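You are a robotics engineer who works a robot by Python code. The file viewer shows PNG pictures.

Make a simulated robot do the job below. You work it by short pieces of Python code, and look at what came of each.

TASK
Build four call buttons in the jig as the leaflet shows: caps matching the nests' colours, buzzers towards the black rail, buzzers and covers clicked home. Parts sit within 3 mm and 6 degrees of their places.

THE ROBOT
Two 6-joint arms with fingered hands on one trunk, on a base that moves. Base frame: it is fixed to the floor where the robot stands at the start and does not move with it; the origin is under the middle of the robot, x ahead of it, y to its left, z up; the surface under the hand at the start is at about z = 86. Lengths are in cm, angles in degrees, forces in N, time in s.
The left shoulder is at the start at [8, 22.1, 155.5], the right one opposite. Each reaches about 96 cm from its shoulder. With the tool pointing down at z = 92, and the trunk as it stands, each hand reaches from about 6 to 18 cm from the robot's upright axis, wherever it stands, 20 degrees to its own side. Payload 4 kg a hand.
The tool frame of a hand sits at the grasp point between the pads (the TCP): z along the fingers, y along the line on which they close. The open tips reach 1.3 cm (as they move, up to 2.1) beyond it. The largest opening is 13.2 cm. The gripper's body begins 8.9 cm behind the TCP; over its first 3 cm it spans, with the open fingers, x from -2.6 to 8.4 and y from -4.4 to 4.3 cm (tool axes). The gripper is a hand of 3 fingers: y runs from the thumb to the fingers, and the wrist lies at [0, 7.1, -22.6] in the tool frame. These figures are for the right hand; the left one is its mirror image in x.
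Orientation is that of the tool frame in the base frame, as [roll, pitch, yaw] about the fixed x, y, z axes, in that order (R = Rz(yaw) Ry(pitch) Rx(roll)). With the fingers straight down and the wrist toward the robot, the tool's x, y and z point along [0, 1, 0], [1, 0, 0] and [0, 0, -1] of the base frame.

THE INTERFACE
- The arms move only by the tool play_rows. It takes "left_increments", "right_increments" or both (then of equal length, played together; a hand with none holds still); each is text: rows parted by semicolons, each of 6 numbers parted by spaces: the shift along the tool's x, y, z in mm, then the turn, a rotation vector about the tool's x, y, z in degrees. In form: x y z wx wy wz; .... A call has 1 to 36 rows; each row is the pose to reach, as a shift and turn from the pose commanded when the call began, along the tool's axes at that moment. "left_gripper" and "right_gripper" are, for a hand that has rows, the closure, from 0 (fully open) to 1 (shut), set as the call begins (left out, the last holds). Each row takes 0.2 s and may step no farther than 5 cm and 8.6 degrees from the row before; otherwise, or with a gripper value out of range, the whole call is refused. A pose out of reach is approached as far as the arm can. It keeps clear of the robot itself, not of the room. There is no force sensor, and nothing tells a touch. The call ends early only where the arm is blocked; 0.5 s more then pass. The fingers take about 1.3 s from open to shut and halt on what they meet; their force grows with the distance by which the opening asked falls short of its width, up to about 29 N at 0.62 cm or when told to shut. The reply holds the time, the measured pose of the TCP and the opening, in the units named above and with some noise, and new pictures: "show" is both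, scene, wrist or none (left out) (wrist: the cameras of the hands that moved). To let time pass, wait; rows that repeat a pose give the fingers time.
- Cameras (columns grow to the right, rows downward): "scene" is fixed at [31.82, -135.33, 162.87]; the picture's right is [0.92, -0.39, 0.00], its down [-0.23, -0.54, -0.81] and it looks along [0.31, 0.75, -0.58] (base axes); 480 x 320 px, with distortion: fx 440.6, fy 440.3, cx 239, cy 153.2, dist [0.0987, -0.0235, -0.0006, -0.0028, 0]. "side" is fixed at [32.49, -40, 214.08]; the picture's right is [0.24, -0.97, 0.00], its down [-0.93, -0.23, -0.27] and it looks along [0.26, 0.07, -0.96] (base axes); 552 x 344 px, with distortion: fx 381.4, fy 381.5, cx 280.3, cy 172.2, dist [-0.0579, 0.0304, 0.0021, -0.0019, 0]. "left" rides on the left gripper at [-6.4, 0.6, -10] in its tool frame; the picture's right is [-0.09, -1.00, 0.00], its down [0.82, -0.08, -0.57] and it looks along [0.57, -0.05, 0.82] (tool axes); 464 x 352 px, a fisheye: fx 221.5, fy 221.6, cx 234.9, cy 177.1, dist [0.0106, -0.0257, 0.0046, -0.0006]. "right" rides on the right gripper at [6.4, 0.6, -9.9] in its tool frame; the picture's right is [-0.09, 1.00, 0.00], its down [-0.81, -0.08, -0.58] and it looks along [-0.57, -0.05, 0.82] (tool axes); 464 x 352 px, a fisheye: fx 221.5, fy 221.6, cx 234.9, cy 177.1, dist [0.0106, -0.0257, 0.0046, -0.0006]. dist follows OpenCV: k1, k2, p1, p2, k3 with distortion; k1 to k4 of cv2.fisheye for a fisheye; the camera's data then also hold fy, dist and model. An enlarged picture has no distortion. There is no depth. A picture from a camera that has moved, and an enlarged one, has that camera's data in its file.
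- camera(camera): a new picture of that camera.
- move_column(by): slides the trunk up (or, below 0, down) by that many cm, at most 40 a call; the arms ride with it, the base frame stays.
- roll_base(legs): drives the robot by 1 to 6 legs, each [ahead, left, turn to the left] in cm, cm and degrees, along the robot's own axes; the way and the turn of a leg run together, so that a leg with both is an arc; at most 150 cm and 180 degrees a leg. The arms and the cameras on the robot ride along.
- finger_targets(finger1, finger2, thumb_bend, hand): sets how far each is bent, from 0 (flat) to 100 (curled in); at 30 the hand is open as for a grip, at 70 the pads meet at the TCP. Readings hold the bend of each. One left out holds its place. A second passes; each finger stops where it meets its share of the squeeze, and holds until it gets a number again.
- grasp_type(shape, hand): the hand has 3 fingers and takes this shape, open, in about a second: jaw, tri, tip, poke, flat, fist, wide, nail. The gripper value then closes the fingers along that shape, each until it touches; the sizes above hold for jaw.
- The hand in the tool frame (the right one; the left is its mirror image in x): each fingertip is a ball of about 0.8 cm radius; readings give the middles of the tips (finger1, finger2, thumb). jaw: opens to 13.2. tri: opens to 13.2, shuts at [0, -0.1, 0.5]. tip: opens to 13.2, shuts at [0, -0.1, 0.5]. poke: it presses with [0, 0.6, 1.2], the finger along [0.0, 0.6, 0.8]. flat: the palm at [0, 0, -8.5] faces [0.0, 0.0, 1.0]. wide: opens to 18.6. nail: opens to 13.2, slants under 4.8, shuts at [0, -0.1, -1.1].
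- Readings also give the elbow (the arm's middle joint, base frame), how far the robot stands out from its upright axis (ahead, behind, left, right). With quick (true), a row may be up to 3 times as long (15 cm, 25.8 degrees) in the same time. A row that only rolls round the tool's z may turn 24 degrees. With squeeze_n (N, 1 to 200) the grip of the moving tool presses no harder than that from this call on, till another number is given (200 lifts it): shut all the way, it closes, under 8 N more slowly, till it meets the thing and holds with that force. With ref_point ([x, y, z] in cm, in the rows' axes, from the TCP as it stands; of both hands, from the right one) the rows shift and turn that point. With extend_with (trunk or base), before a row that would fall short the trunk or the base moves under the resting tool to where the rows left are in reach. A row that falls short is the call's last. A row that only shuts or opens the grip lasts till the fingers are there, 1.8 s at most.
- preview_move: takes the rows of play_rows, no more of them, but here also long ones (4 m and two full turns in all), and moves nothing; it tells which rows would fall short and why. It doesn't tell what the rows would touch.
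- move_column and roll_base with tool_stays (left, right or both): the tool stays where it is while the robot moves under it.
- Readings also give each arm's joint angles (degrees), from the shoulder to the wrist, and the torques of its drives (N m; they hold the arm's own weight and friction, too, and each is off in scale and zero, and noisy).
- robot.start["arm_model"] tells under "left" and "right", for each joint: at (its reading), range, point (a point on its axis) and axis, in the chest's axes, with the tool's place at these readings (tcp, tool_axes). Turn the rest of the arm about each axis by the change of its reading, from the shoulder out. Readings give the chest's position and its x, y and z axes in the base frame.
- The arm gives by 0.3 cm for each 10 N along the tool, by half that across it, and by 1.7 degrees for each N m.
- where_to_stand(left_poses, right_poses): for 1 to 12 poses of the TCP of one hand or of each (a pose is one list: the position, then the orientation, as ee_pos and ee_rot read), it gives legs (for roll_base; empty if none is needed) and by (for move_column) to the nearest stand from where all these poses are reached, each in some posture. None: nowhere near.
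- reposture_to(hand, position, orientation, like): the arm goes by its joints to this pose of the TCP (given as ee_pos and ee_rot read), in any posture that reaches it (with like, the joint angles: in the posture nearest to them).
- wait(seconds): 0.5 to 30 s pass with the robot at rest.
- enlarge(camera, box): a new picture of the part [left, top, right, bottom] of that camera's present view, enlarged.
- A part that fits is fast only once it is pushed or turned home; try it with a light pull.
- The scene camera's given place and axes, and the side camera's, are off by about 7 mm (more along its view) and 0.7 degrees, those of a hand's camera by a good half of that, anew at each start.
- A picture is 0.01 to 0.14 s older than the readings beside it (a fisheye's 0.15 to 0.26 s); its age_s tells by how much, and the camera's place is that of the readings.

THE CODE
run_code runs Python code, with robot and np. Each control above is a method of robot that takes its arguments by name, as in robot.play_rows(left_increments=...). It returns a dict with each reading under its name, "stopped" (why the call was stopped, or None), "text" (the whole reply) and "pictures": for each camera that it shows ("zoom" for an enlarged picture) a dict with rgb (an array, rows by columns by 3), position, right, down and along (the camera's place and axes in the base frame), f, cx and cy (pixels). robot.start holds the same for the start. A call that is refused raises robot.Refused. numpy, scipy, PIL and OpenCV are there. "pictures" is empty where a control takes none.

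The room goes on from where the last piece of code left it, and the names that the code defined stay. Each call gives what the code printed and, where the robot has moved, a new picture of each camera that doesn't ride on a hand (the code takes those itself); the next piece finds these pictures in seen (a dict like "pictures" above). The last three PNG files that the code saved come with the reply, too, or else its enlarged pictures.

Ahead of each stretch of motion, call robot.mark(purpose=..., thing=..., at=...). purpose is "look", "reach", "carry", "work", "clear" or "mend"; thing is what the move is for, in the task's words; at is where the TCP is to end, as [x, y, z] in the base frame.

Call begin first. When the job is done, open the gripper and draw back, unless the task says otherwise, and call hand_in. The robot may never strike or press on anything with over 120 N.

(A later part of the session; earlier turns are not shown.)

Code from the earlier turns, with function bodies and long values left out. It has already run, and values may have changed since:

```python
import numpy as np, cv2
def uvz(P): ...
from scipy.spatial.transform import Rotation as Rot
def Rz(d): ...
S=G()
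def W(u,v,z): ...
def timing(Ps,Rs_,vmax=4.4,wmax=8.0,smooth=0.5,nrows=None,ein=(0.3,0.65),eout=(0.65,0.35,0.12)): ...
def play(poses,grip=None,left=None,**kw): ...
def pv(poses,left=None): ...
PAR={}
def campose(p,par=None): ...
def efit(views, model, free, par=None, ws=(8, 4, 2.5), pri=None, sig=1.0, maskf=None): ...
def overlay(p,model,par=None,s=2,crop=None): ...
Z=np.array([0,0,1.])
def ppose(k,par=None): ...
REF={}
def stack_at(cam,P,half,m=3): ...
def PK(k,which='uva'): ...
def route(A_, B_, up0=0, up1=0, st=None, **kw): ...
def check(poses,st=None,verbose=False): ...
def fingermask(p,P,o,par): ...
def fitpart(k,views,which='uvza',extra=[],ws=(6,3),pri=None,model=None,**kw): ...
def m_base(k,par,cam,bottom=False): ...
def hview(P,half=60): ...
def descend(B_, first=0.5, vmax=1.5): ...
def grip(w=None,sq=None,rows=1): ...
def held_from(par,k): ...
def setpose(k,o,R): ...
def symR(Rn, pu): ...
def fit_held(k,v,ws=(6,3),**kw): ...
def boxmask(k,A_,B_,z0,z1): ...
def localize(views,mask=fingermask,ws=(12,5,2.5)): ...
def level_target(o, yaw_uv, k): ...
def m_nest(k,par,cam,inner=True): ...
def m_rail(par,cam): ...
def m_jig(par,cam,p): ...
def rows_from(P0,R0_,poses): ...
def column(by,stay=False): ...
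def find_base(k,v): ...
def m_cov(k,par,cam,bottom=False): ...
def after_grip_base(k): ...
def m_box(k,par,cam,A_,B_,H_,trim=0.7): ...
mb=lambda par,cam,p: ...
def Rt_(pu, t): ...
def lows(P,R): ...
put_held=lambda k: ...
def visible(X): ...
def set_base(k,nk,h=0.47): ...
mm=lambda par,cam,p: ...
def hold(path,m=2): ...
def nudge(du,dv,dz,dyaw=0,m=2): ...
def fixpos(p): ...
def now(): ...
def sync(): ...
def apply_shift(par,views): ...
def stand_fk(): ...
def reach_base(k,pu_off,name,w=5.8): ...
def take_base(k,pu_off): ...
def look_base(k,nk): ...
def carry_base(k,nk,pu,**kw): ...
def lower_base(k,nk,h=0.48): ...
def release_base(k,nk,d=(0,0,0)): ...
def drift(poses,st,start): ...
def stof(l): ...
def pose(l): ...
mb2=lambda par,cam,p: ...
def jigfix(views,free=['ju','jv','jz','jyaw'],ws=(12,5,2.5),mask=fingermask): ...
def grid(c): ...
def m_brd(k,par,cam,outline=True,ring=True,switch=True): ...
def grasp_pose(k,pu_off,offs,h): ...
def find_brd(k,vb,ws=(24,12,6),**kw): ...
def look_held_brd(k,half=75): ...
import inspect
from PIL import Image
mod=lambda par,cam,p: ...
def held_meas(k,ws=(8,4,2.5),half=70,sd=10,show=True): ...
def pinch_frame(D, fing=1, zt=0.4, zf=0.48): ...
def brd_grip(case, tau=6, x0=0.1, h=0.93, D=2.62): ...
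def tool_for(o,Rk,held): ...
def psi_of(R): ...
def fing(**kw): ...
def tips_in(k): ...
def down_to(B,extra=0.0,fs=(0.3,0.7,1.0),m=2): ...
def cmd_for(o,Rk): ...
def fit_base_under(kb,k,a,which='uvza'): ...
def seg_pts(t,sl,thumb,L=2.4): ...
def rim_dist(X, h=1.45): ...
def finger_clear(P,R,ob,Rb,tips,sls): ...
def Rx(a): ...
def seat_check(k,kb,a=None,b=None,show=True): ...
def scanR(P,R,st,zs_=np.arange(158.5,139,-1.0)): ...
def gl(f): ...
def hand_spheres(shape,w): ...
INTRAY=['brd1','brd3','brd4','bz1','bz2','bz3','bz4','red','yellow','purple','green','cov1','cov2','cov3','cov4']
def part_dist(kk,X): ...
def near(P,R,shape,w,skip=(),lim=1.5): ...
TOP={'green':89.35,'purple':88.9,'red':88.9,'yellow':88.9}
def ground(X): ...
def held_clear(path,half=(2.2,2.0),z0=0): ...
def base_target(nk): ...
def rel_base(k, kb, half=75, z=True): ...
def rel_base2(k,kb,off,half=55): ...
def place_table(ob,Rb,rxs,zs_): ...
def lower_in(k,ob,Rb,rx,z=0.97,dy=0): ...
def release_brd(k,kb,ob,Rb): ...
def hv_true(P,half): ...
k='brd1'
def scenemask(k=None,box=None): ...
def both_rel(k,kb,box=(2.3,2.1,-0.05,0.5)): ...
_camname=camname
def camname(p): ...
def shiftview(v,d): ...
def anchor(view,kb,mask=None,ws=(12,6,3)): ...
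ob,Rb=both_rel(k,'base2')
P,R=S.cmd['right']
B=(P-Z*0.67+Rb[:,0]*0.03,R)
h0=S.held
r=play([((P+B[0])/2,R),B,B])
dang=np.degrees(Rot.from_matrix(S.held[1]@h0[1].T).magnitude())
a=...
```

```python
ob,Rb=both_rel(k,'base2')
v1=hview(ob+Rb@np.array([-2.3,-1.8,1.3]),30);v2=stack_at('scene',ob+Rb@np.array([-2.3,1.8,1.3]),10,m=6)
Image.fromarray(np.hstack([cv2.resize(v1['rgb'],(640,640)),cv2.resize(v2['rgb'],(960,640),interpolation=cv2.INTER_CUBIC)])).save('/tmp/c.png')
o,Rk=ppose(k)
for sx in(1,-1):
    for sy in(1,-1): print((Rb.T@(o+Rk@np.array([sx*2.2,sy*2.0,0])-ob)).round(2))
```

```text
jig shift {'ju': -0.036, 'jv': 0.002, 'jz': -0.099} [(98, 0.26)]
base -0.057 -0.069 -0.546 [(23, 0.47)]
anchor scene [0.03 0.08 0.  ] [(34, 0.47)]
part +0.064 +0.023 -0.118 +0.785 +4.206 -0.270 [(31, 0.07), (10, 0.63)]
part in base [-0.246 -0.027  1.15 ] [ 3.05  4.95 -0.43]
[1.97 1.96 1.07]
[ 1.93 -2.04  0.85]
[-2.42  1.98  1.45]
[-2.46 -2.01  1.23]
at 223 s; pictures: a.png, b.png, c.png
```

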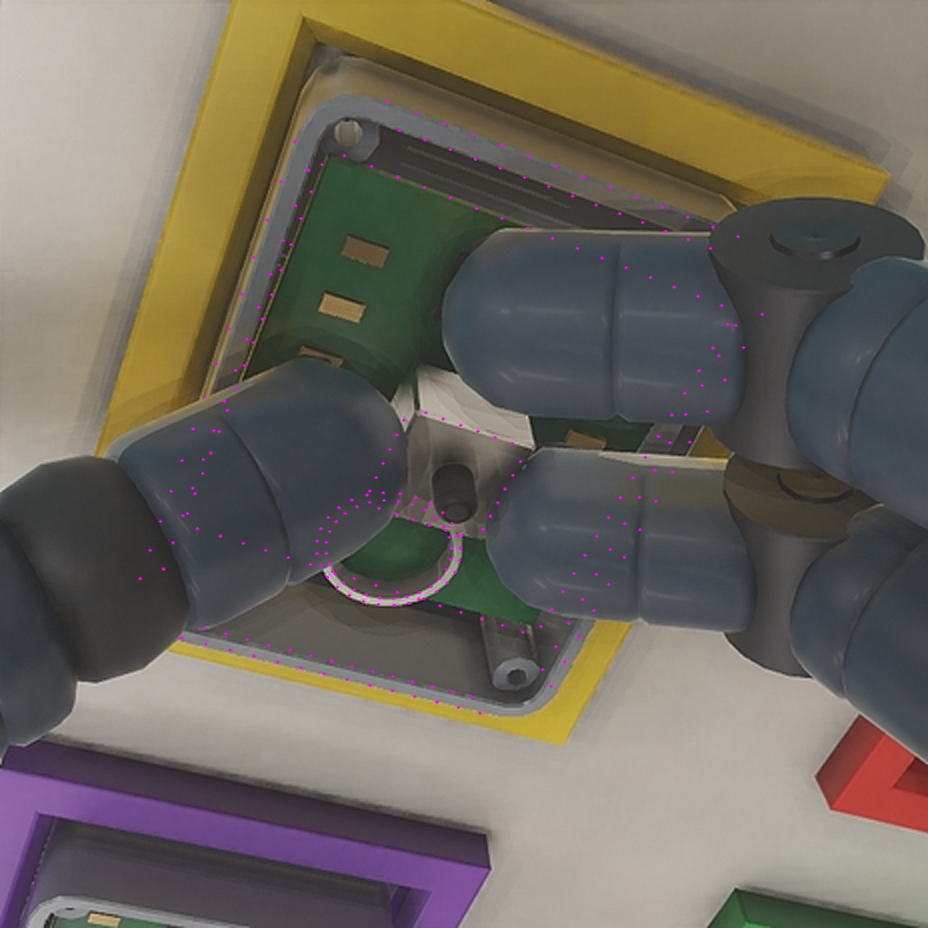

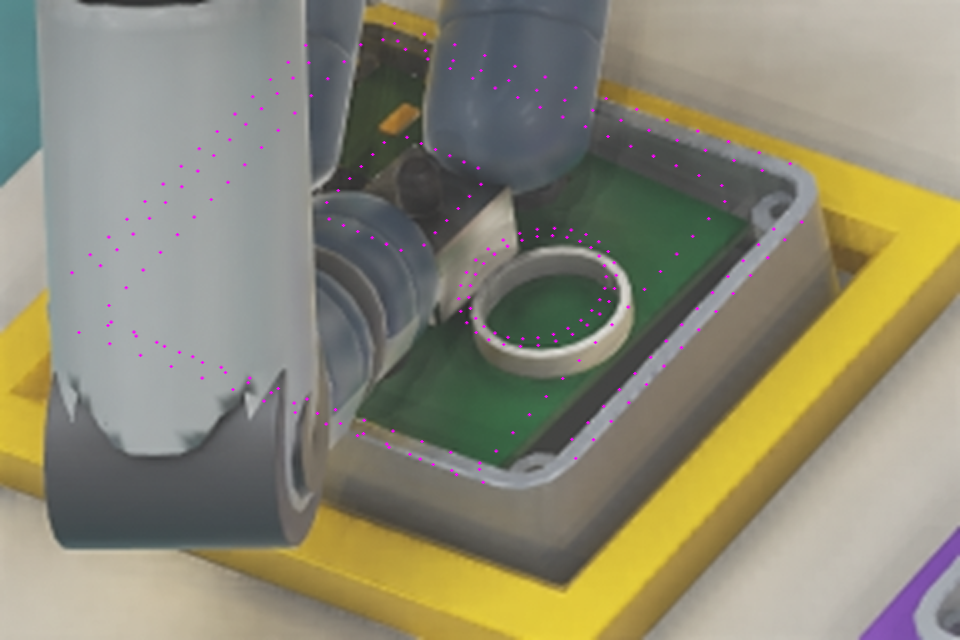

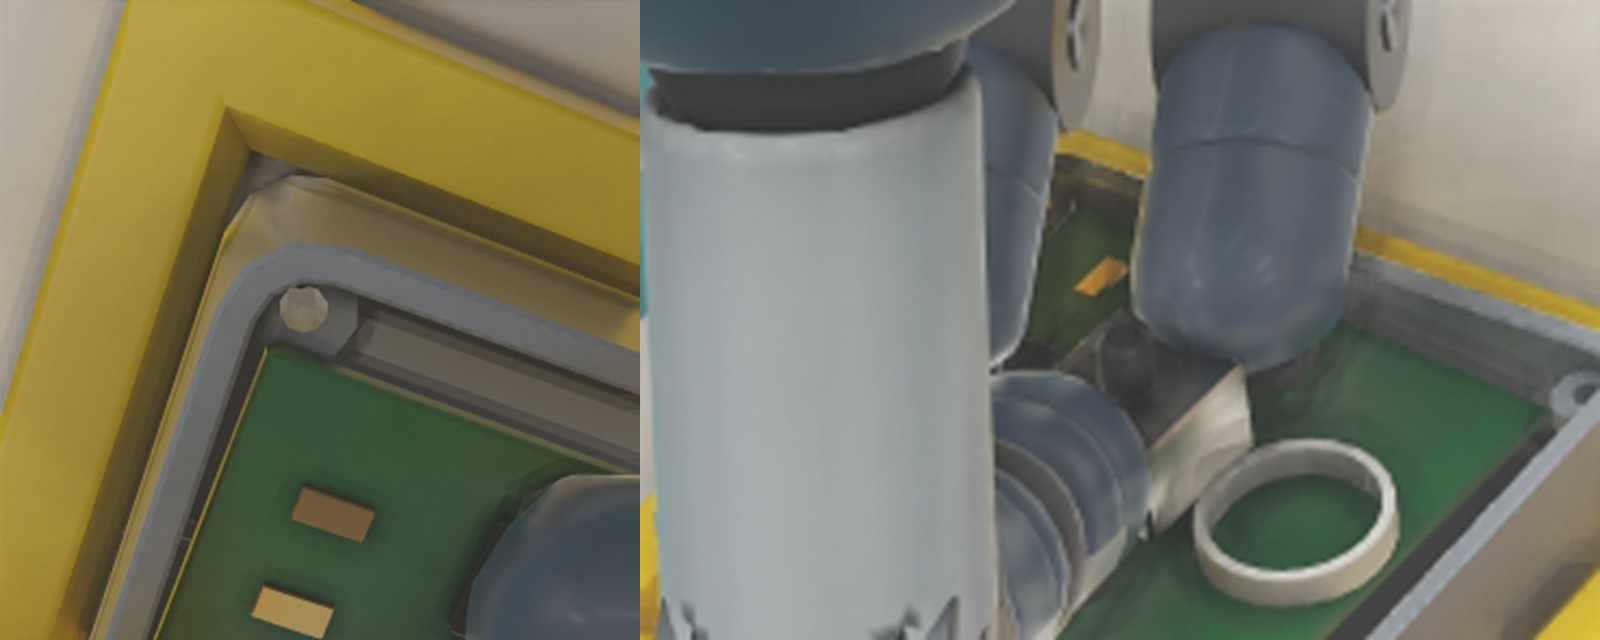

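```python
P,R=S.cmd['right'];B=(P+Rb[:,0]*0.22,R)
robot.mark(purpose='carry',thing='board',at=list(map(float,B[0])))
r=play([B,B]);print(r['right_joint torques'])
setpose('base2',W(58.46,-18.22,87.392),Rb)
a=release_brd(k,'base2',ob,Rb)
```

```text
t 223.2 stop None uvz [ 58.1  -18.44  88.38] err [ 0.11 -0.01 -0.02] [-0.2 -0.   0. ] w 0.66 chest 153.15 q [-35.1, -47.8, 0.0, 120.8, -33.7, -83.4, -76.5]
[0.71, -5.67, -0.43, 5.96, -0.58, -0.09, -0.02]
t 225.5 stop None uvz [ 58.25 -18.4   90.92] err [ 0.24 -0.09  0.02] [-0.2 -0.   0. ] w 1.28 chest 153.15 q [-33.8, -49.2, 0.0, 125.6, -33.7, -85.5, -79.4]
[[1.19, 1.5, -1.08], [-1.24, 1.47, -1.13], [0.02, -1.61, -1.18]]
jig shift {'ju': -0.119, 'jv': 0.009, 'jz': -0.044} [(62, 0.14)]
base2_u=58.359(+0.018) base2_v=-18.245(-0.034) base2_a=-0.117(+0.300) [(45, 0.39)]
brd1_u=58.270(-0.071) brd1_v=-18.268(-0.056) brd1_z=87.946(+0.232) brd1_a=1.811(+2.228) brd1_rx=-1.083(-1.083) brd1_ry=-0.465(-0.465) [(68, 0.26)]
in base [-0.088 -0.023  0.597] [-1.07 -0.48  1.93]
base2 [ 58.48 -18.25  87.39] brd1 [ 58.39 -18.28  87.99]
at 226 s; pictures: scene, side, b.png, a.png
```

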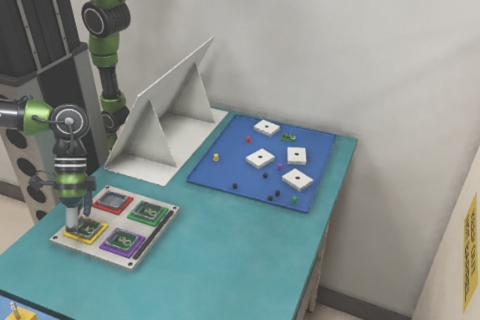

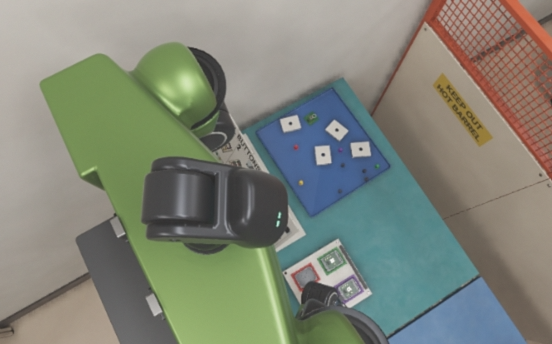

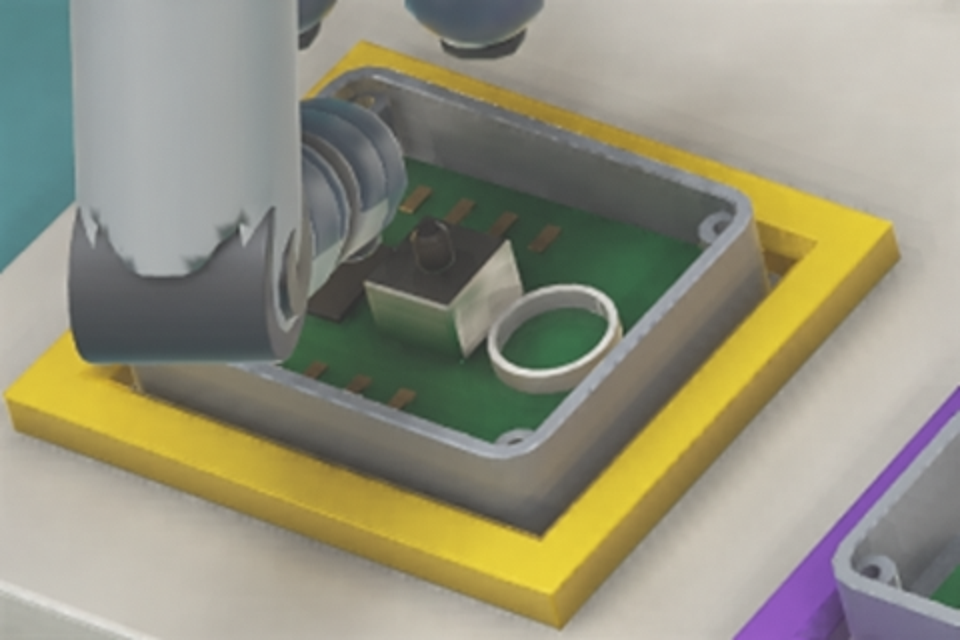

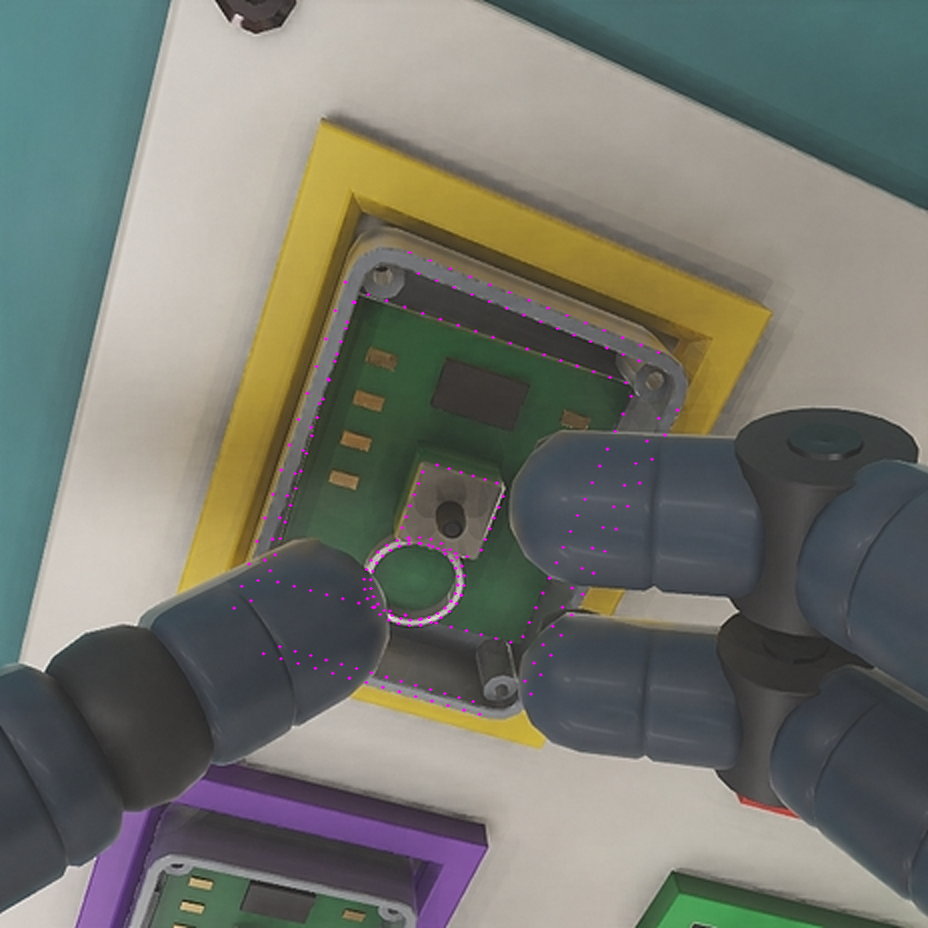

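```python
def tri_seat(k,kb,extra=[]):
    mk=scenemask()
    vh=anchor(hv_true(ppose(kb)[0]+Z*0.8,90),kb,ws=(5,3));vs=anchor(stack_at('scene',ppose(kb)[0]+Z*1,18,m=6),kb,mask=mk,ws=(6,3))
    o_,R_=ppose(kb);setpose(k,o_+Z*0.365,Rz(PAR[k+'_a']-45.7))
    REF[k]=ppose(k);f=PK(k,['u','v','z','a','rx','ry'])+extra
    par,_=efit([vh,vs],lambda par,cam,p:m_brd(k,par,cam),f,ws=(10,6,3),pri={k+'_rx':(0,3),k+'_ry':(0,3)},maskf=mk);REF.pop(k)
    o,Rk=ppose(k,par);ob,Rb=ppose(kb);print('in base',(Rb.T@(o-ob)).round(3),np.degrees(Rot.from_matrix(Rb.T@Rk).as_rotvec()).round(2),efit.info,{e:round(par[e],3) for e in extra})
    Image.fromarray(overlay(vs,lambda p_,cam,p:m_base(kb,p_,cam)+m_brd(k,p_,cam),par,2)).save('/tmp/a.png')
    return par
par=tri_seat('brd1','base2',['pA','pB','rx'])
for c in 'uva': PAR['brd1_'+c]=par['brd1_'+c]
TOP['yellow']=89.35;INTRAY.remove('brd1')
k='brd4';G=brd_grip('A',x0=0,h=1.05,D=2.7);Bg=tool_for(*ppose(k),G)
S.st=(*S.st[:3],153.15)
print(scanR(Bg[0]-Z*0.3,Bg[1],S.st,np.arange(147,141,-0.5)));print(scanR(Bg[0]+Z*2.5,Bg[1],S.st,np.arange(147,141,-0.5)))
```

```text
jig shift {'ju': -0.123, 'jv': 0.005, 'jz': -0.043} [(57, 0.13)]
anchor hand [0.   0.01 0.  ] [(46, 0.32)]
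anchor scene [0.06 0.   0.  ] [(50, 0.43)]
in base [ 0.033 -0.004  0.356] [ 0.15 -0.44  2.52] [(78, 0.43), (57, 0.28)] {'pA': np.float64(2.258), 'pB': np.float64(1.974), 'rx': np.float64(1.468)}
   r    r    r    r    r  5.7  4.7  4.0  3.5  3.1  2.7  2.3
 7.0  6.0  5.3  4.6  4.1  3.6  3.2  2.9  2.6  2.2  1.8  1.5
at 226 s; pictures: a.png
```

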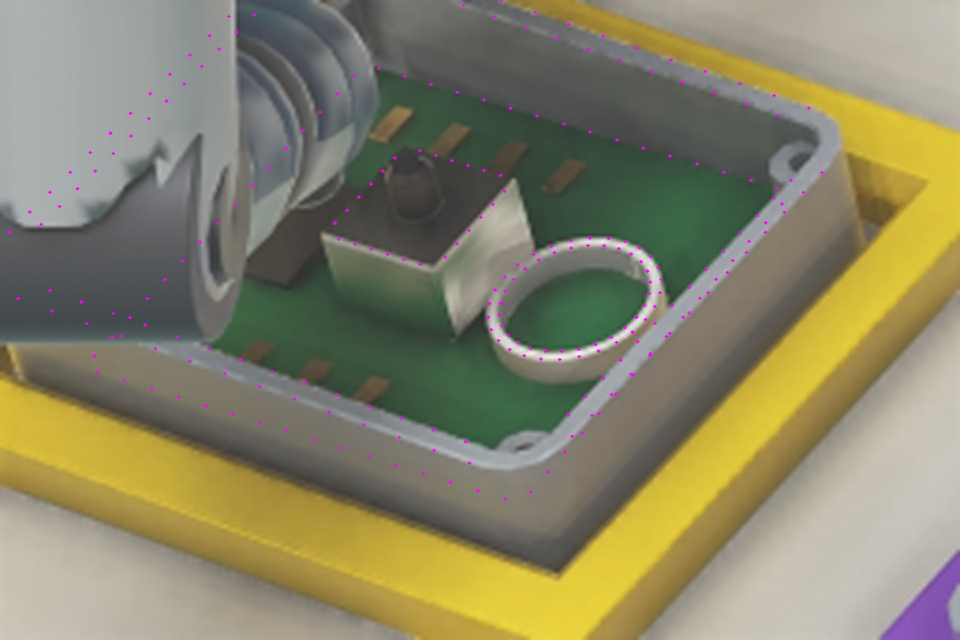

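```python
PAR['pA']=2.235;PAR['pB']=1.985
dc=-8.9
Bh=(Bg[0]+Z*(2.2-dc),Bg[1])
path=timing(*route(S.cmd['right'],Bh,0.5,0,zmin=88.8),vmax=4.4,wmax=8.3,ein=(0.4,0.75))
Q=check(path,verbose=True)
st2=(*S.st[:3],153.15+dc)
check([(Bg[0]+Z*d,Bg[1]) for d in(-0.4,0,2.2,3.2)],st2,verbose=True);pv(path)
pv([(Bg[0]+Z*(-0.4-dc),Bg[1])])
```

```text
0 [ 58.5 -18.   91.3] [-33. -49. 126. -33. -86. -78.] c10.8 w55.2 s11.7 low88.8 tilt7
1 [ 59.3 -16.9  91.6] [-33. -48. 127. -31. -90. -72.] c10.1 w54.6 s11.7 low89.1 tilt7
2 [ 60.4 -15.4  91.8] [-34. -46. 127. -29. -93. -65.] c9.2 w53.8 s11.7 low89.1 tilt8
3 [ 61.6 -13.9  91.9] [-34. -44. 127. -26. -97. -58.] c8.3 w53.0 s11.6 low89.1 tilt11
4 [ 62.8 -12.3  92.1] [ -35.  -42.  126.  -23. -100.  -50.] c7.5 w52.1 s11.6 low89.1 tilt13
5 [ 64.  -10.6  92.2] [ -35.  -40.  126.  -19. -102.  -43.] c6.7 w51.3 s11.5 low89.1 tilt16
6 [65.3 -8.9 92.2] [ -35.  -37.  125.  -16. -104.  -35.] c6.0 w50.3 s11.5 low89.0 tilt18
7 [66.6 -7.2 92.3] [ -36.  -35.  124.  -12. -106.  -26.] c5.3 w49.4 s11.4 low88.9 tilt20
8 [68.  -5.5 92.3] [ -36.  -32.  122.   -7. -108.  -18.] c4.8 w48.3 s11.4 low88.9 tilt21
9 [69.4 -3.8 92.4] [ -36.  -29.  121.   -3. -109.   -9.] c4.5 w47.2 s11.4 low88.8 tilt23
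10 [70.8 -2.  92.4] [ -37.  -26.  119.    2. -110.   -1.] c4.5 w45.1 s11.4 low88.8 tilt23
11 [72.2 -0.2 92.3] [ -37.  -23.  117.    6. -110.    8.] c4.8 w42.7 s11.0 low88.8 tilt23
12 [73.7  1.6 92.3] [ -37.  -19.  114.   11. -110.   17.] c5.5 w40.2 s10.6 low88.8 tilt23
13 [75.2  3.5 92.3] [ -37.  -16.  111.   15. -110.   26.] c6.3 w37.9 s10.5 low88.9 tilt22
14 [76.6  5.5 92.3] [ -38.  -12.  108.   19. -109.   35.] c6.6 w35.5 s10.7 low89.0 tilt21
15 [78.1  7.5 92.4] [ -38.   -8.  105.   23. -107.   44.] c6.8 w33.3 s11.3 low89.2 tilt19
16 [79.5  9.6 92.5] [ -39.   -4.  101.   27. -106.   53.] c6.6 w31.1 s12.1 low89.5 tilt17
17 [80.8 11.7 92.7] [ -39.    0.   96.   30. -103.   61.] c6.0 w28.9 s13.3 low89.8 tilt15
18 [82.2 13.9 93. ] [ -40.    4.   92.   32. -101.   70.] c5.2 w26.8 s14.0 low90.3 tilt12
19 [83.4 16.2 93.3] [-40.   8.  87.  34. -98.  78.] c5.0 w24.8 s14.6 low90.7 tilt9
20 [84.5 18.5 93.7] [-41.  13.  82.  36. -94.  86.] c4.7 w22.9 s15.2 low91.2 tilt6
21 [85.6 20.8 94.2] [-42.  17.  77.  36. -90.  94.] c4.5 w21.1 s15.9 low91.8 tilt4
22 [86.5 23.1 94.8] [-43.  21.  72.  36. -86. 102.] c4.4 w19.4 s16.5 low92.3 tilt3
23 [87.3 25.5 95.3] [-44.  25.  67.  35. -81. 110.] c4.5 w17.2 s17.0 low92.8 tilt4
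24 [87.9 27.9 95.9] [-46.  29.  61.  34. -76. 118.] c4.7 w14.5 s17.5 low93.3 tilt6
25 [88.4 30.4 96.4] [-47.  33.  56.  31. -71. 126.] c5.5 w11.9 s17.9 low93.8 tilt8
26 [88.7 33.  96.8] [-49.  37.  50.  28. -65. 135.] c6.8 w9.2 s18.2 low94.2 tilt9
27 [88.8 35.7 97.2] [-51.  41.  44.  23. -59. 144.] c8.2 w6.6 s18.4 low94.6 tilt8
28 [88.7 37.6 97.4] [-53.  43.  40.  20. -54. 151.] c9.2 w4.9 s18.4 low94.8 tilt8
29 [88.6 38.6 97.5] [-54.  45.  37.  17. -52. 155.] c9.8 w3.9 s18.4 low95.0 tilt7
30 [88.6 39.  97.5] [-54.  45.  36.  16. -51. 157.] c10.0 w3.6 s18.4 low95.0 tilt7
31 rows; leaflet 4.4 wall 3.6 self 10.5 jmargin 4.8 J4min 36 low 88.8 tilt 23 dq 10
0 [88.6 38.9 86. ] [-54.  49.  24.  19. -43. 153.] c5.3 w3.6 s18.9 low83.5 tilt7
1 [88.6 38.9 86.4] [-54.  48.  26.  18. -44. 154.] c4.8 w3.6 s18.7 low83.9 tilt7
2 [88.6 38.9 88.6] [-54.  45.  36.  16. -51. 157.] c3.5 w3.6 s18.4 low86.1 tilt7
3 [88.6 38.9 89.6] [-54.  44.  40.  16. -53. 157.] c3.2 w3.6 s18.3 low87.1 tilt7
4 rows; leaflet 3.2 wall 3.6 self 18.3 jmargin 14.5 J4min 24 low 83.5 tilt 7 dq 10
every row is in reach
right fingertips at the last pose, as now bent (base frame): [[89.3, -38.0, 98.7], [88.2, -35.8, 98.8], [91.5, -35.5, 98.5]]
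right hand would fall short: row 1 (row 1: joint 6 at its end (1 is at the shoulder); short by 10.7 cm and 23.0 degrees; another posture of the arm reaches the last pose; with extend_with the robot looks for a place from which the rows are in reach)
right fingertips at the last pose, as now bent (base frame): [[89.3, -38.0, 96.1], [88.2, -35.8, 96.2], [91.5, -35.5, 95.9]]
at 226 s; pictures: scene, side
```

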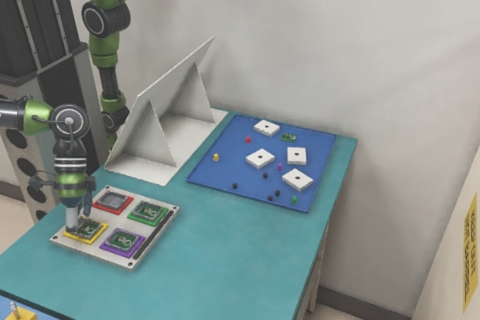

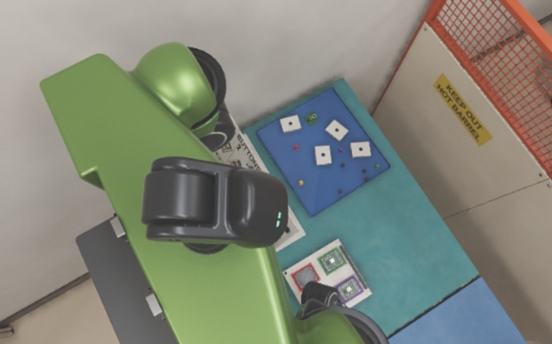

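```python
robot.mark(purpose='reach',thing='board',at=list(map(float,Bg[0])))
r=play(path)
if not r['stopped']:
    r=column(-8.75);print(r['right_fingertips'],r['right_joint torques'])
    a=hview(ppose(k)[0],75);find_brd(k,[a]);print(tips_in(k))
    Image.fromarray(overlay(a,mod,PAR,2)).save('/tmp/a.png')
    b=stack_at('scene',ppose(k)[0]+Z*1,20,m=4);Image.fromarray(b['rgb']).resize((960,640),Image.BICUBIC).save('/tmp/b.png')
```

```text
t 233.1 stop None uvz [88.67 39.04 97.62] err [ 0.14 -0.01  0.1 ] [0.  0.  0.3] w 1.28 chest 153.19 q [-54.4, 45.7, 0.0, 35.5, 16.7, -50.5, 156.2]
t 234.9 stop None uvz [88.7  39.06 88.86] err [ 0.17 -0.02  0.09] [0.  0.  0.2] w 1.28 chest 144.55 q [-54.4, 45.7, 0.0, 35.5, 16.7, -50.5, 156.2]
[[1.19, 1.5, -1.08], [-1.24, 1.47, -1.13], [0.02, -1.61, -1.18]] [0.31, 21.48, -0.48, 6.94, 0.2, 0.42, 0.01]
brd4_u=89.072(-0.168) brd4_v=38.556(-0.302) brd4_a=7.064(-1.324) [(46, 0.33)]
brd4_u=89.084(+0.012) brd4_v=38.553(-0.003) brd4_z=86.529(+0.029) brd4_a=7.310(+0.246) [(96, 0.15)]
[[0.1, -1.33, 3.39], [-2.08, -0.26, 3.6], [0.35, 1.99, 3.23]]
at 235 s; pictures: scene, side, a.png, b.png
```

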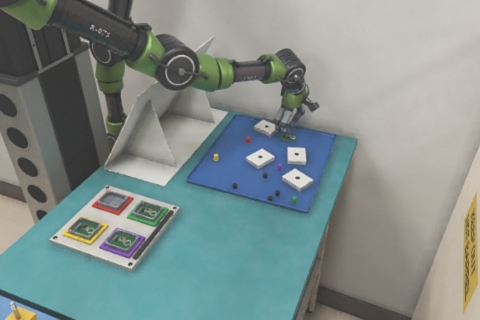

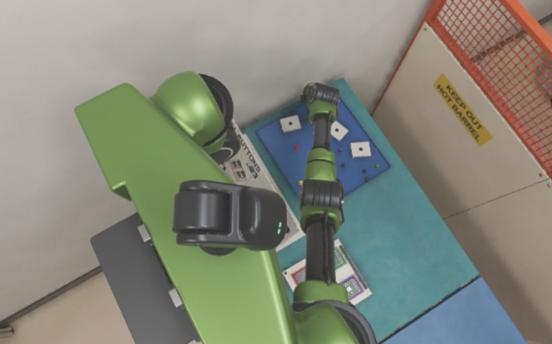

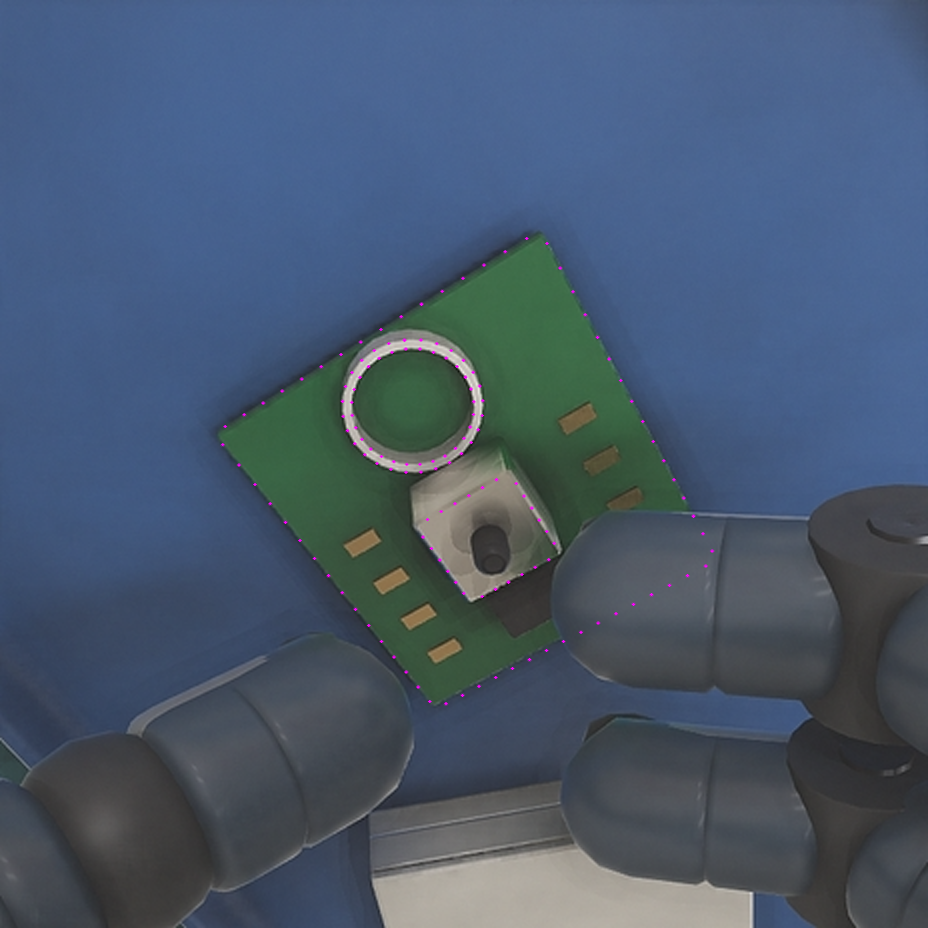

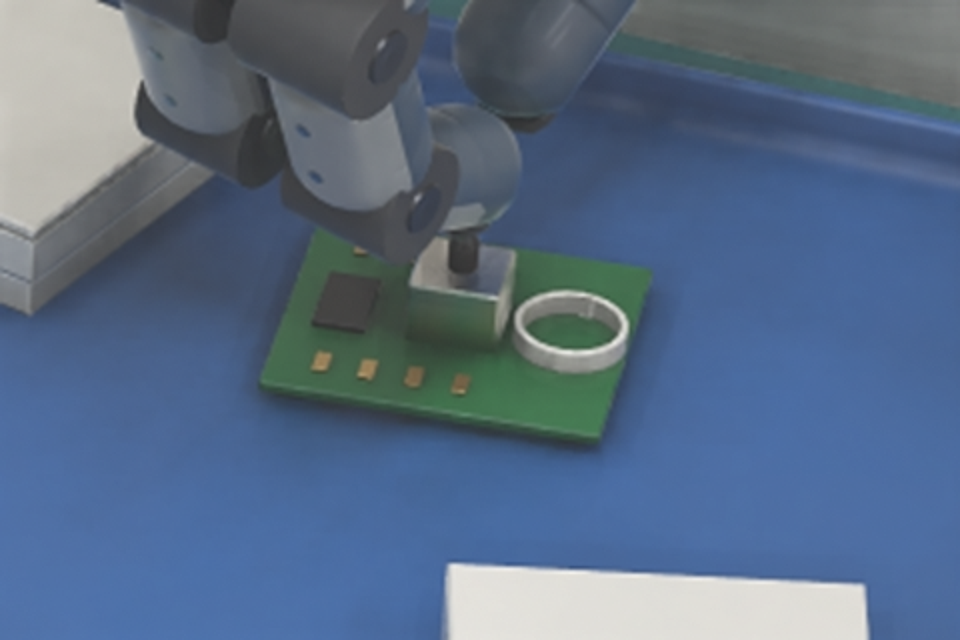

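```python
PAR['pA']=2.21;S.st=(*S.st[:3],144.5)
PAR[k+'_z']=86.52;PAR.update(fitpart(k,[a],which='uva',ws=(6,4,2.5)))
Bg=tool_for(*ppose(k),G);print(near(Bg[0]-Z*0.1,Bg[1],'nail',1.4,skip=[k]));check([(Bg[0]-Z*0.2,Bg[1])])
r=down_to((Bg[0]+Z*0.2,Bg[1]),0.0,fs=(0.25,0.65,1.0),m=1);print(r['right_joint torques'])
a=hview(ppose(k)[0],60);par=fitpart(k,[a],which='uva',ws=(14,8,4,2.5));PAR.update(par);t=tips_in(k);print(t)
Image.fromarray(overlay(a,mod,PAR,2)).save('/tmp/a.png')
if abs(t[0][1]+t[2][1])<0.5:
    r=grip(w=0.45,sq=3);print(r['right_joint torques'])
    P,R=S.cmd['right'];r=play([(P-Z*0.35,R)]*2);print(r['right_joint torques'],r['right_fingertips'])
    a=hview(ppose(k)[0],60);par=fitpart(k,[a],which=['u','v','z','a','rx','ry'],ws=(14,8,4,2.5),pri={k+'_rx':(0,5),k+'_ry':(0,5)});PAR.update(par);print(tips_in(k))
    Image.fromarray(overlay(a,mod,PAR,2)).save('/tmp/b.png')
```

```text
brd4_u=89.085(+0.001) brd4_v=38.553(-0.000) brd4_a=7.314(+0.004) [(101, 0.23)]
{}
1 rows; leaflet 4.4 wall 3.9 self 18.6 jmargin 16.5 J4min 28 low 83.7 tilt 7 dq 0
t 235.9 stop None uvz [88.59 38.75 86.73] err [ 0.19 -0.06  0.09] [ 0.   0.2 -0.1] w 1.27 chest 144.55 q [-54.4, 46.6, 0.0, 30.2, 16.8, -45.9, 156.5]
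[0.73, 20.39, -0.41, 6.88, 0.07, 0.4, -0.03]
brd4_u=89.329(+0.243) brd4_v=38.607(+0.055) brd4_a=7.313(-0.000) [(44, 0.16)]
[[-0.39, -1.63, 1.27], [-2.54, -0.52, 1.48], [-0.06, 1.67, 1.11]]
t 236.7 stop None uvz [88.57 38.69 86.69] err [ 0.14 -0.09  0.05] [ 0.   0.2 -0.1] w 0.84 chest 144.55 q [-54.4, 46.6, 0.0, 30.2, 16.7, -45.9, 156.5]
tips [[1.23, 1.13, -1.08], [-1.17, 1.08, -1.11], [0.0, -1.21, -1.18]]
[0.45, 20.65, -0.43, 7.11, 0.02, 0.32, 0.05]
t 237.5 stop None uvz [88.64 38.8  86.46] err [ 0.26 -0.06  0.17] [ 0.1  0.1 -0.1] w 0.8 chest 144.55 q [-54.4, 47.5, 0.0, 28.0, 17.1, -44.5, 155.9]
[0.8, 19.27, -0.42, 5.35, 0.05, 0.39, -0.04] [[1.23, 1.13, -1.08], [-1.17, 1.08, -1.11], [-0.01, -1.08, -1.38]]
brd4_u=89.073(-0.256) brd4_v=38.452(-0.156) brd4_z=86.230(-0.290) brd4_a=7.885(+0.572) brd4_rx=4.143(+4.143) brd4_ry=0.481(+0.481) [(37, 0.41)]
[[0.05, -1.12, 1.25], [-2.05, 0.04, 1.33], [-0.02, 1.43, 1.21]]
at 238 s; pictures: scene, side, a.png, b.png
```

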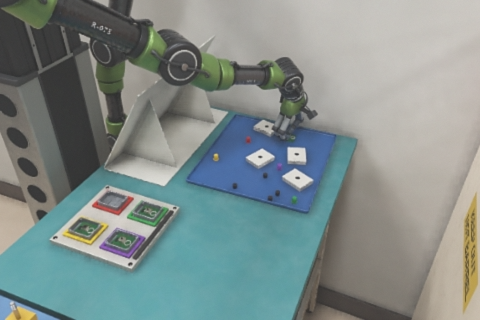

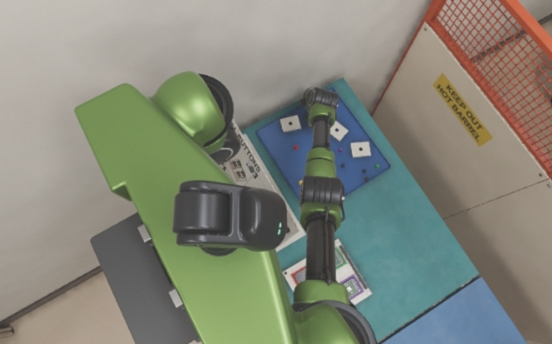

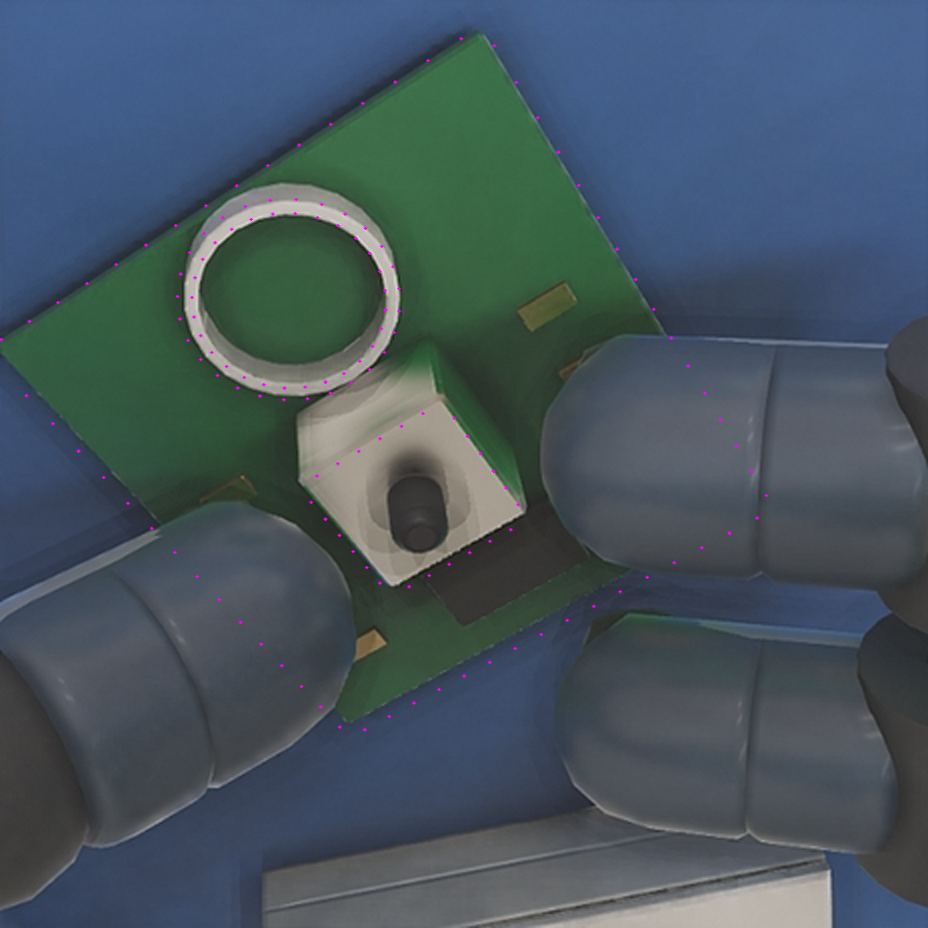

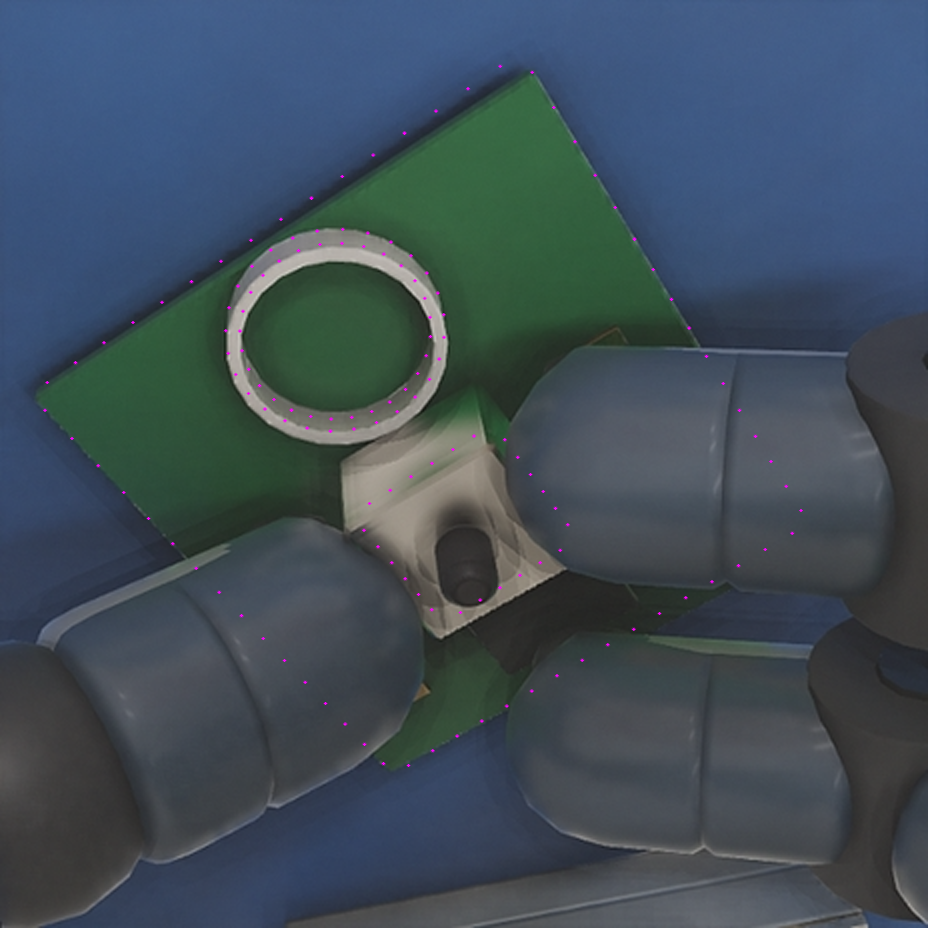

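```python
PAR.update({k+'_u':89.05,k+'_v':38.5,k+'_z':86.42,k+'_a':7.3,k+'_rx':0,k+'_ry':0})
PAR.update(fitpart(k,[a],which='uvza',ws=(10,6,4,2.5)));print(tips_in(k))
Image.fromarray(overlay(a,mod,PAR,2)).save('/tmp/a.png')
S.held=held_from(PAR,k)
ob,Rb=base_target('red');B=cmd_for(ob+Z*2.15,Rb)
path=timing(*route(S.cmd['right'],B,2.2,0.4,zmin=87.6,wtilt=0.5),vmax=4.2,wmax=8.3,ein=(0.1,0.25,0.5,0.8),eout=(0.7,0.35,0.12))
Q=check(path,verbose=True);hc=held_clear(path);print(hc)
```

```text
brd4_u=89.040(-0.010) brd4_v=38.469(-0.031) brd4_z=86.366(-0.054) brd4_a=6.495(-0.805) [(71, 0.25)]
[[0.12, -1.22, 1.03], [-2.0, -0.13, 1.21], [-0.01, 1.32, 1.18]]
0 [88.5 38.6 86.7] [-54.  46.  31.  17. -46. 156.] c3.9 w4.0 s18.5 low84.2 tilt7
1 [88.9 38.3 87.6] [-54.  45.  35.  17. -49. 157.] c3.6 w4.3 s18.4 low85.1 tilt7
2 [90.  37.2 88.9] [-52.  43.  39.  18. -53. 155.] c3.7 w5.3 s18.6 low86.3 tilt7
3 [92.3 35.  89.9] [-49.  42.  43.  21. -57. 152.] c4.5 w7.6 s19.1 low87.3 tilt8
4 [94.6 31.7 90.7] [-44.  40.  49.  25. -61. 147.] c4.6 w10.9 s19.5 low88.1 tilt8
5 [96.  27.9 91.2] [-40.  35.  58.  27. -66. 144.] c4.3 w14.8 s19.4 low88.6 tilt8
6 [95.8 23.8 91.3] [-37.  29.  68.  29. -70. 141.] c4.3 w18.9 s18.7 low88.6 tilt7
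7 [94.3 20.  90.9] [-35.  22.  78.  29. -73. 141.] c5.3 w22.7 s17.6 low88.3 tilt6
8 [91.8 16.7 90.6] [-34.  15.  88.  29. -74. 141.] c7.2 w26.0 s16.3 low88.0 tilt5
9 [88.9 13.8 90.3] [-33.   8.  97.  28. -75. 141.] c8.7 w28.9 s14.9 low87.8 tilt3
10 [85.7 11.2 90.1] [-33.   1. 105.  27. -75. 142.] c8.7 w31.6 s13.7 low87.6 tilt2
11 [82.4  8.8 90.1] [-33.  -6. 112.  26. -74. 143.] c9.2 w34.1 s11.7 low87.6 tilt2
12 [79.   6.4 90.2] [-33. -13. 118.  25. -73. 143.] c8.1 w36.4 s10.3 low87.7 tilt1
13 [75.5  4.1 90.3] [-34. -19. 124.  23. -71. 144.] c6.2 w38.7 s10.1 low87.9 tilt0
14 [72.1  1.9 90.5] [-35. -26. 129.  22. -69. 145.] c4.7 w41.0 s11.1 low88.1 tilt0
15 [68.6 -0.3 90.5] [-36. -33. 133.  21. -66. 147.] c4.6 w43.2 s11.4 low88.1 tilt0
16 [65.1 -2.6 90.5] [-37. -39. 136.  20. -64. 148.] c5.0 w45.4 s11.9 low88.0 tilt2
17 [61.7 -4.9 90.3] [-39. -46. 138.  20. -61. 149.] c5.2 w47.7 s12.6 low87.8 tilt4
18 [59.4 -6.6 89.9] [-40. -50. 139.  19. -59. 151.] c5.7 w49.4 s13.2 low87.4 tilt6
19 [58.3 -7.4 89.6] [-41. -52. 139.  19. -57. 151.] c6.1 w50.2 s13.6 low87.1 tilt7
20 [57.9 -7.7 89.5] [-41. -52. 139.  19. -57. 152.] c6.3 w50.5 s13.7 low86.9 tilt7
21 rows; leaflet 3.6 wall 4.0 self 10.1 jmargin 8.4 J4min 31 low 84.2 tilt 8 dq 11
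[-1.3 -0.4  0.9  1.8  2.5  3.   3.   2.7  2.3  2.   1.8  1.8  1.9  2.3
  3.7  2.   2.   1.3  1.   0.7  0.6]
at 238 s; pictures: a.png
```

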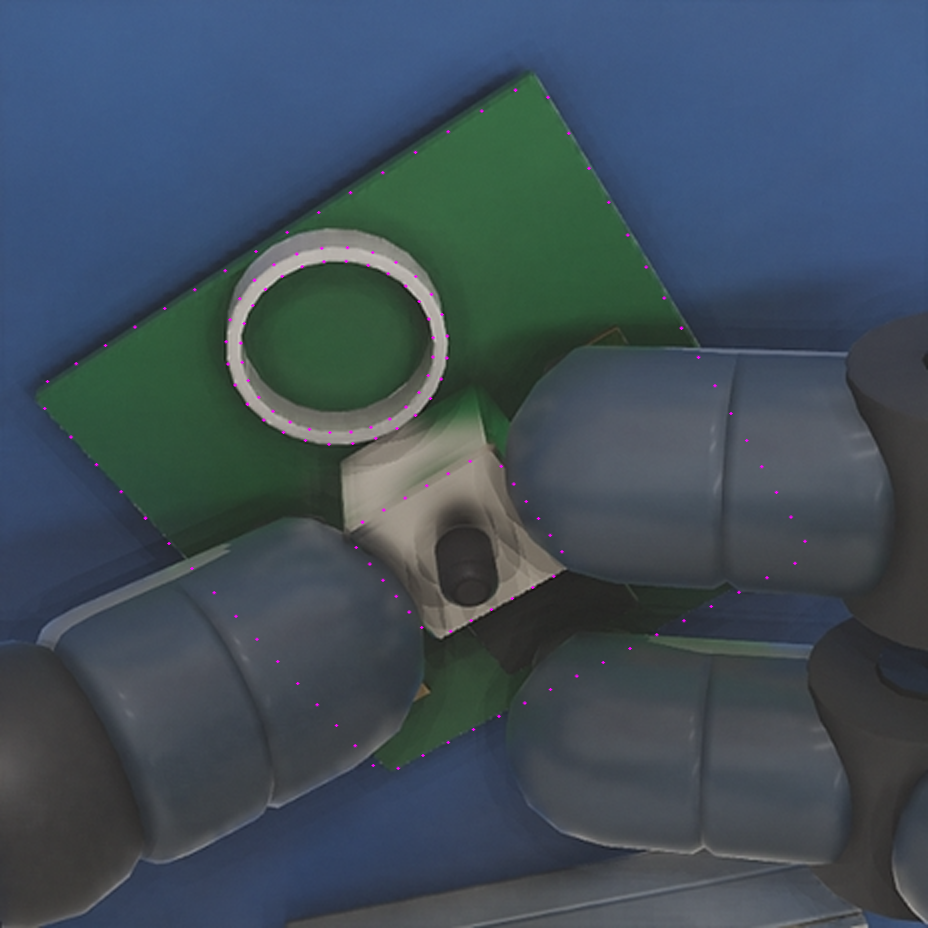

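```python
robot.mark(purpose='carry',thing='board',at=list(map(float,B[0]-Z*1.1)))
r=play(hold(path,2));print(r['right_fingertips'],r['right_bend'])
a=held_meas(k,ws=(20,14,8,4,2.5),half=75,show=False)
ob,Rb=both_rel(k,'base1')
```

```text
t 243.2 stop None uvz [58.27 -7.8  89.43] err [ 0.19 -0.35 -0.03] [-0.   0.2  0.1] w 0.41 chest 144.46 q [-40.0, -51.5, 0.0, 138.7, 19.0, -58.2, 150.8]
[[1.29, 1.14, -1.03], [-1.18, 0.94, -1.13], [-0.02, -1.09, -1.1]] [73.0, 74.0, 57.0]
brd4_u=58.491(-0.004) brd4_v=-7.707(+0.241) brd4_z=89.154(-0.387) brd4_a=-0.897(-1.232) brd4_rx=15.839(+16.002) brd4_ry=-1.539(-1.495) [(68, 0.14)]
held [ 0.569 -0.279  0.243] change [-0.083 -0.256  0.367] [15.15 -5.49 -0.34]
balls in part [[0.24, -1.07, 1.72], [-1.9, 0.18, 1.67], [-0.03, 1.39, 0.94]]
jig shift {'ju': -0.337, 'jv': 0.101, 'jz': -0.107} [(91, 0.2)]
base -0.050 +0.008 -0.100 [(26, 0.18)]
anchor scene [-0.08  0.01  0.  ] [(23, 0.26)]
part -0.117 -0.014 -0.228 +1.515 -4.224 +1.434 [(73, 0.58), (45, 0.6)]
part in base [0.267 0.12  1.642] [11.61 -0.05  0.59]
at 243 s; pictures: scene, side, a.png, b.png
```

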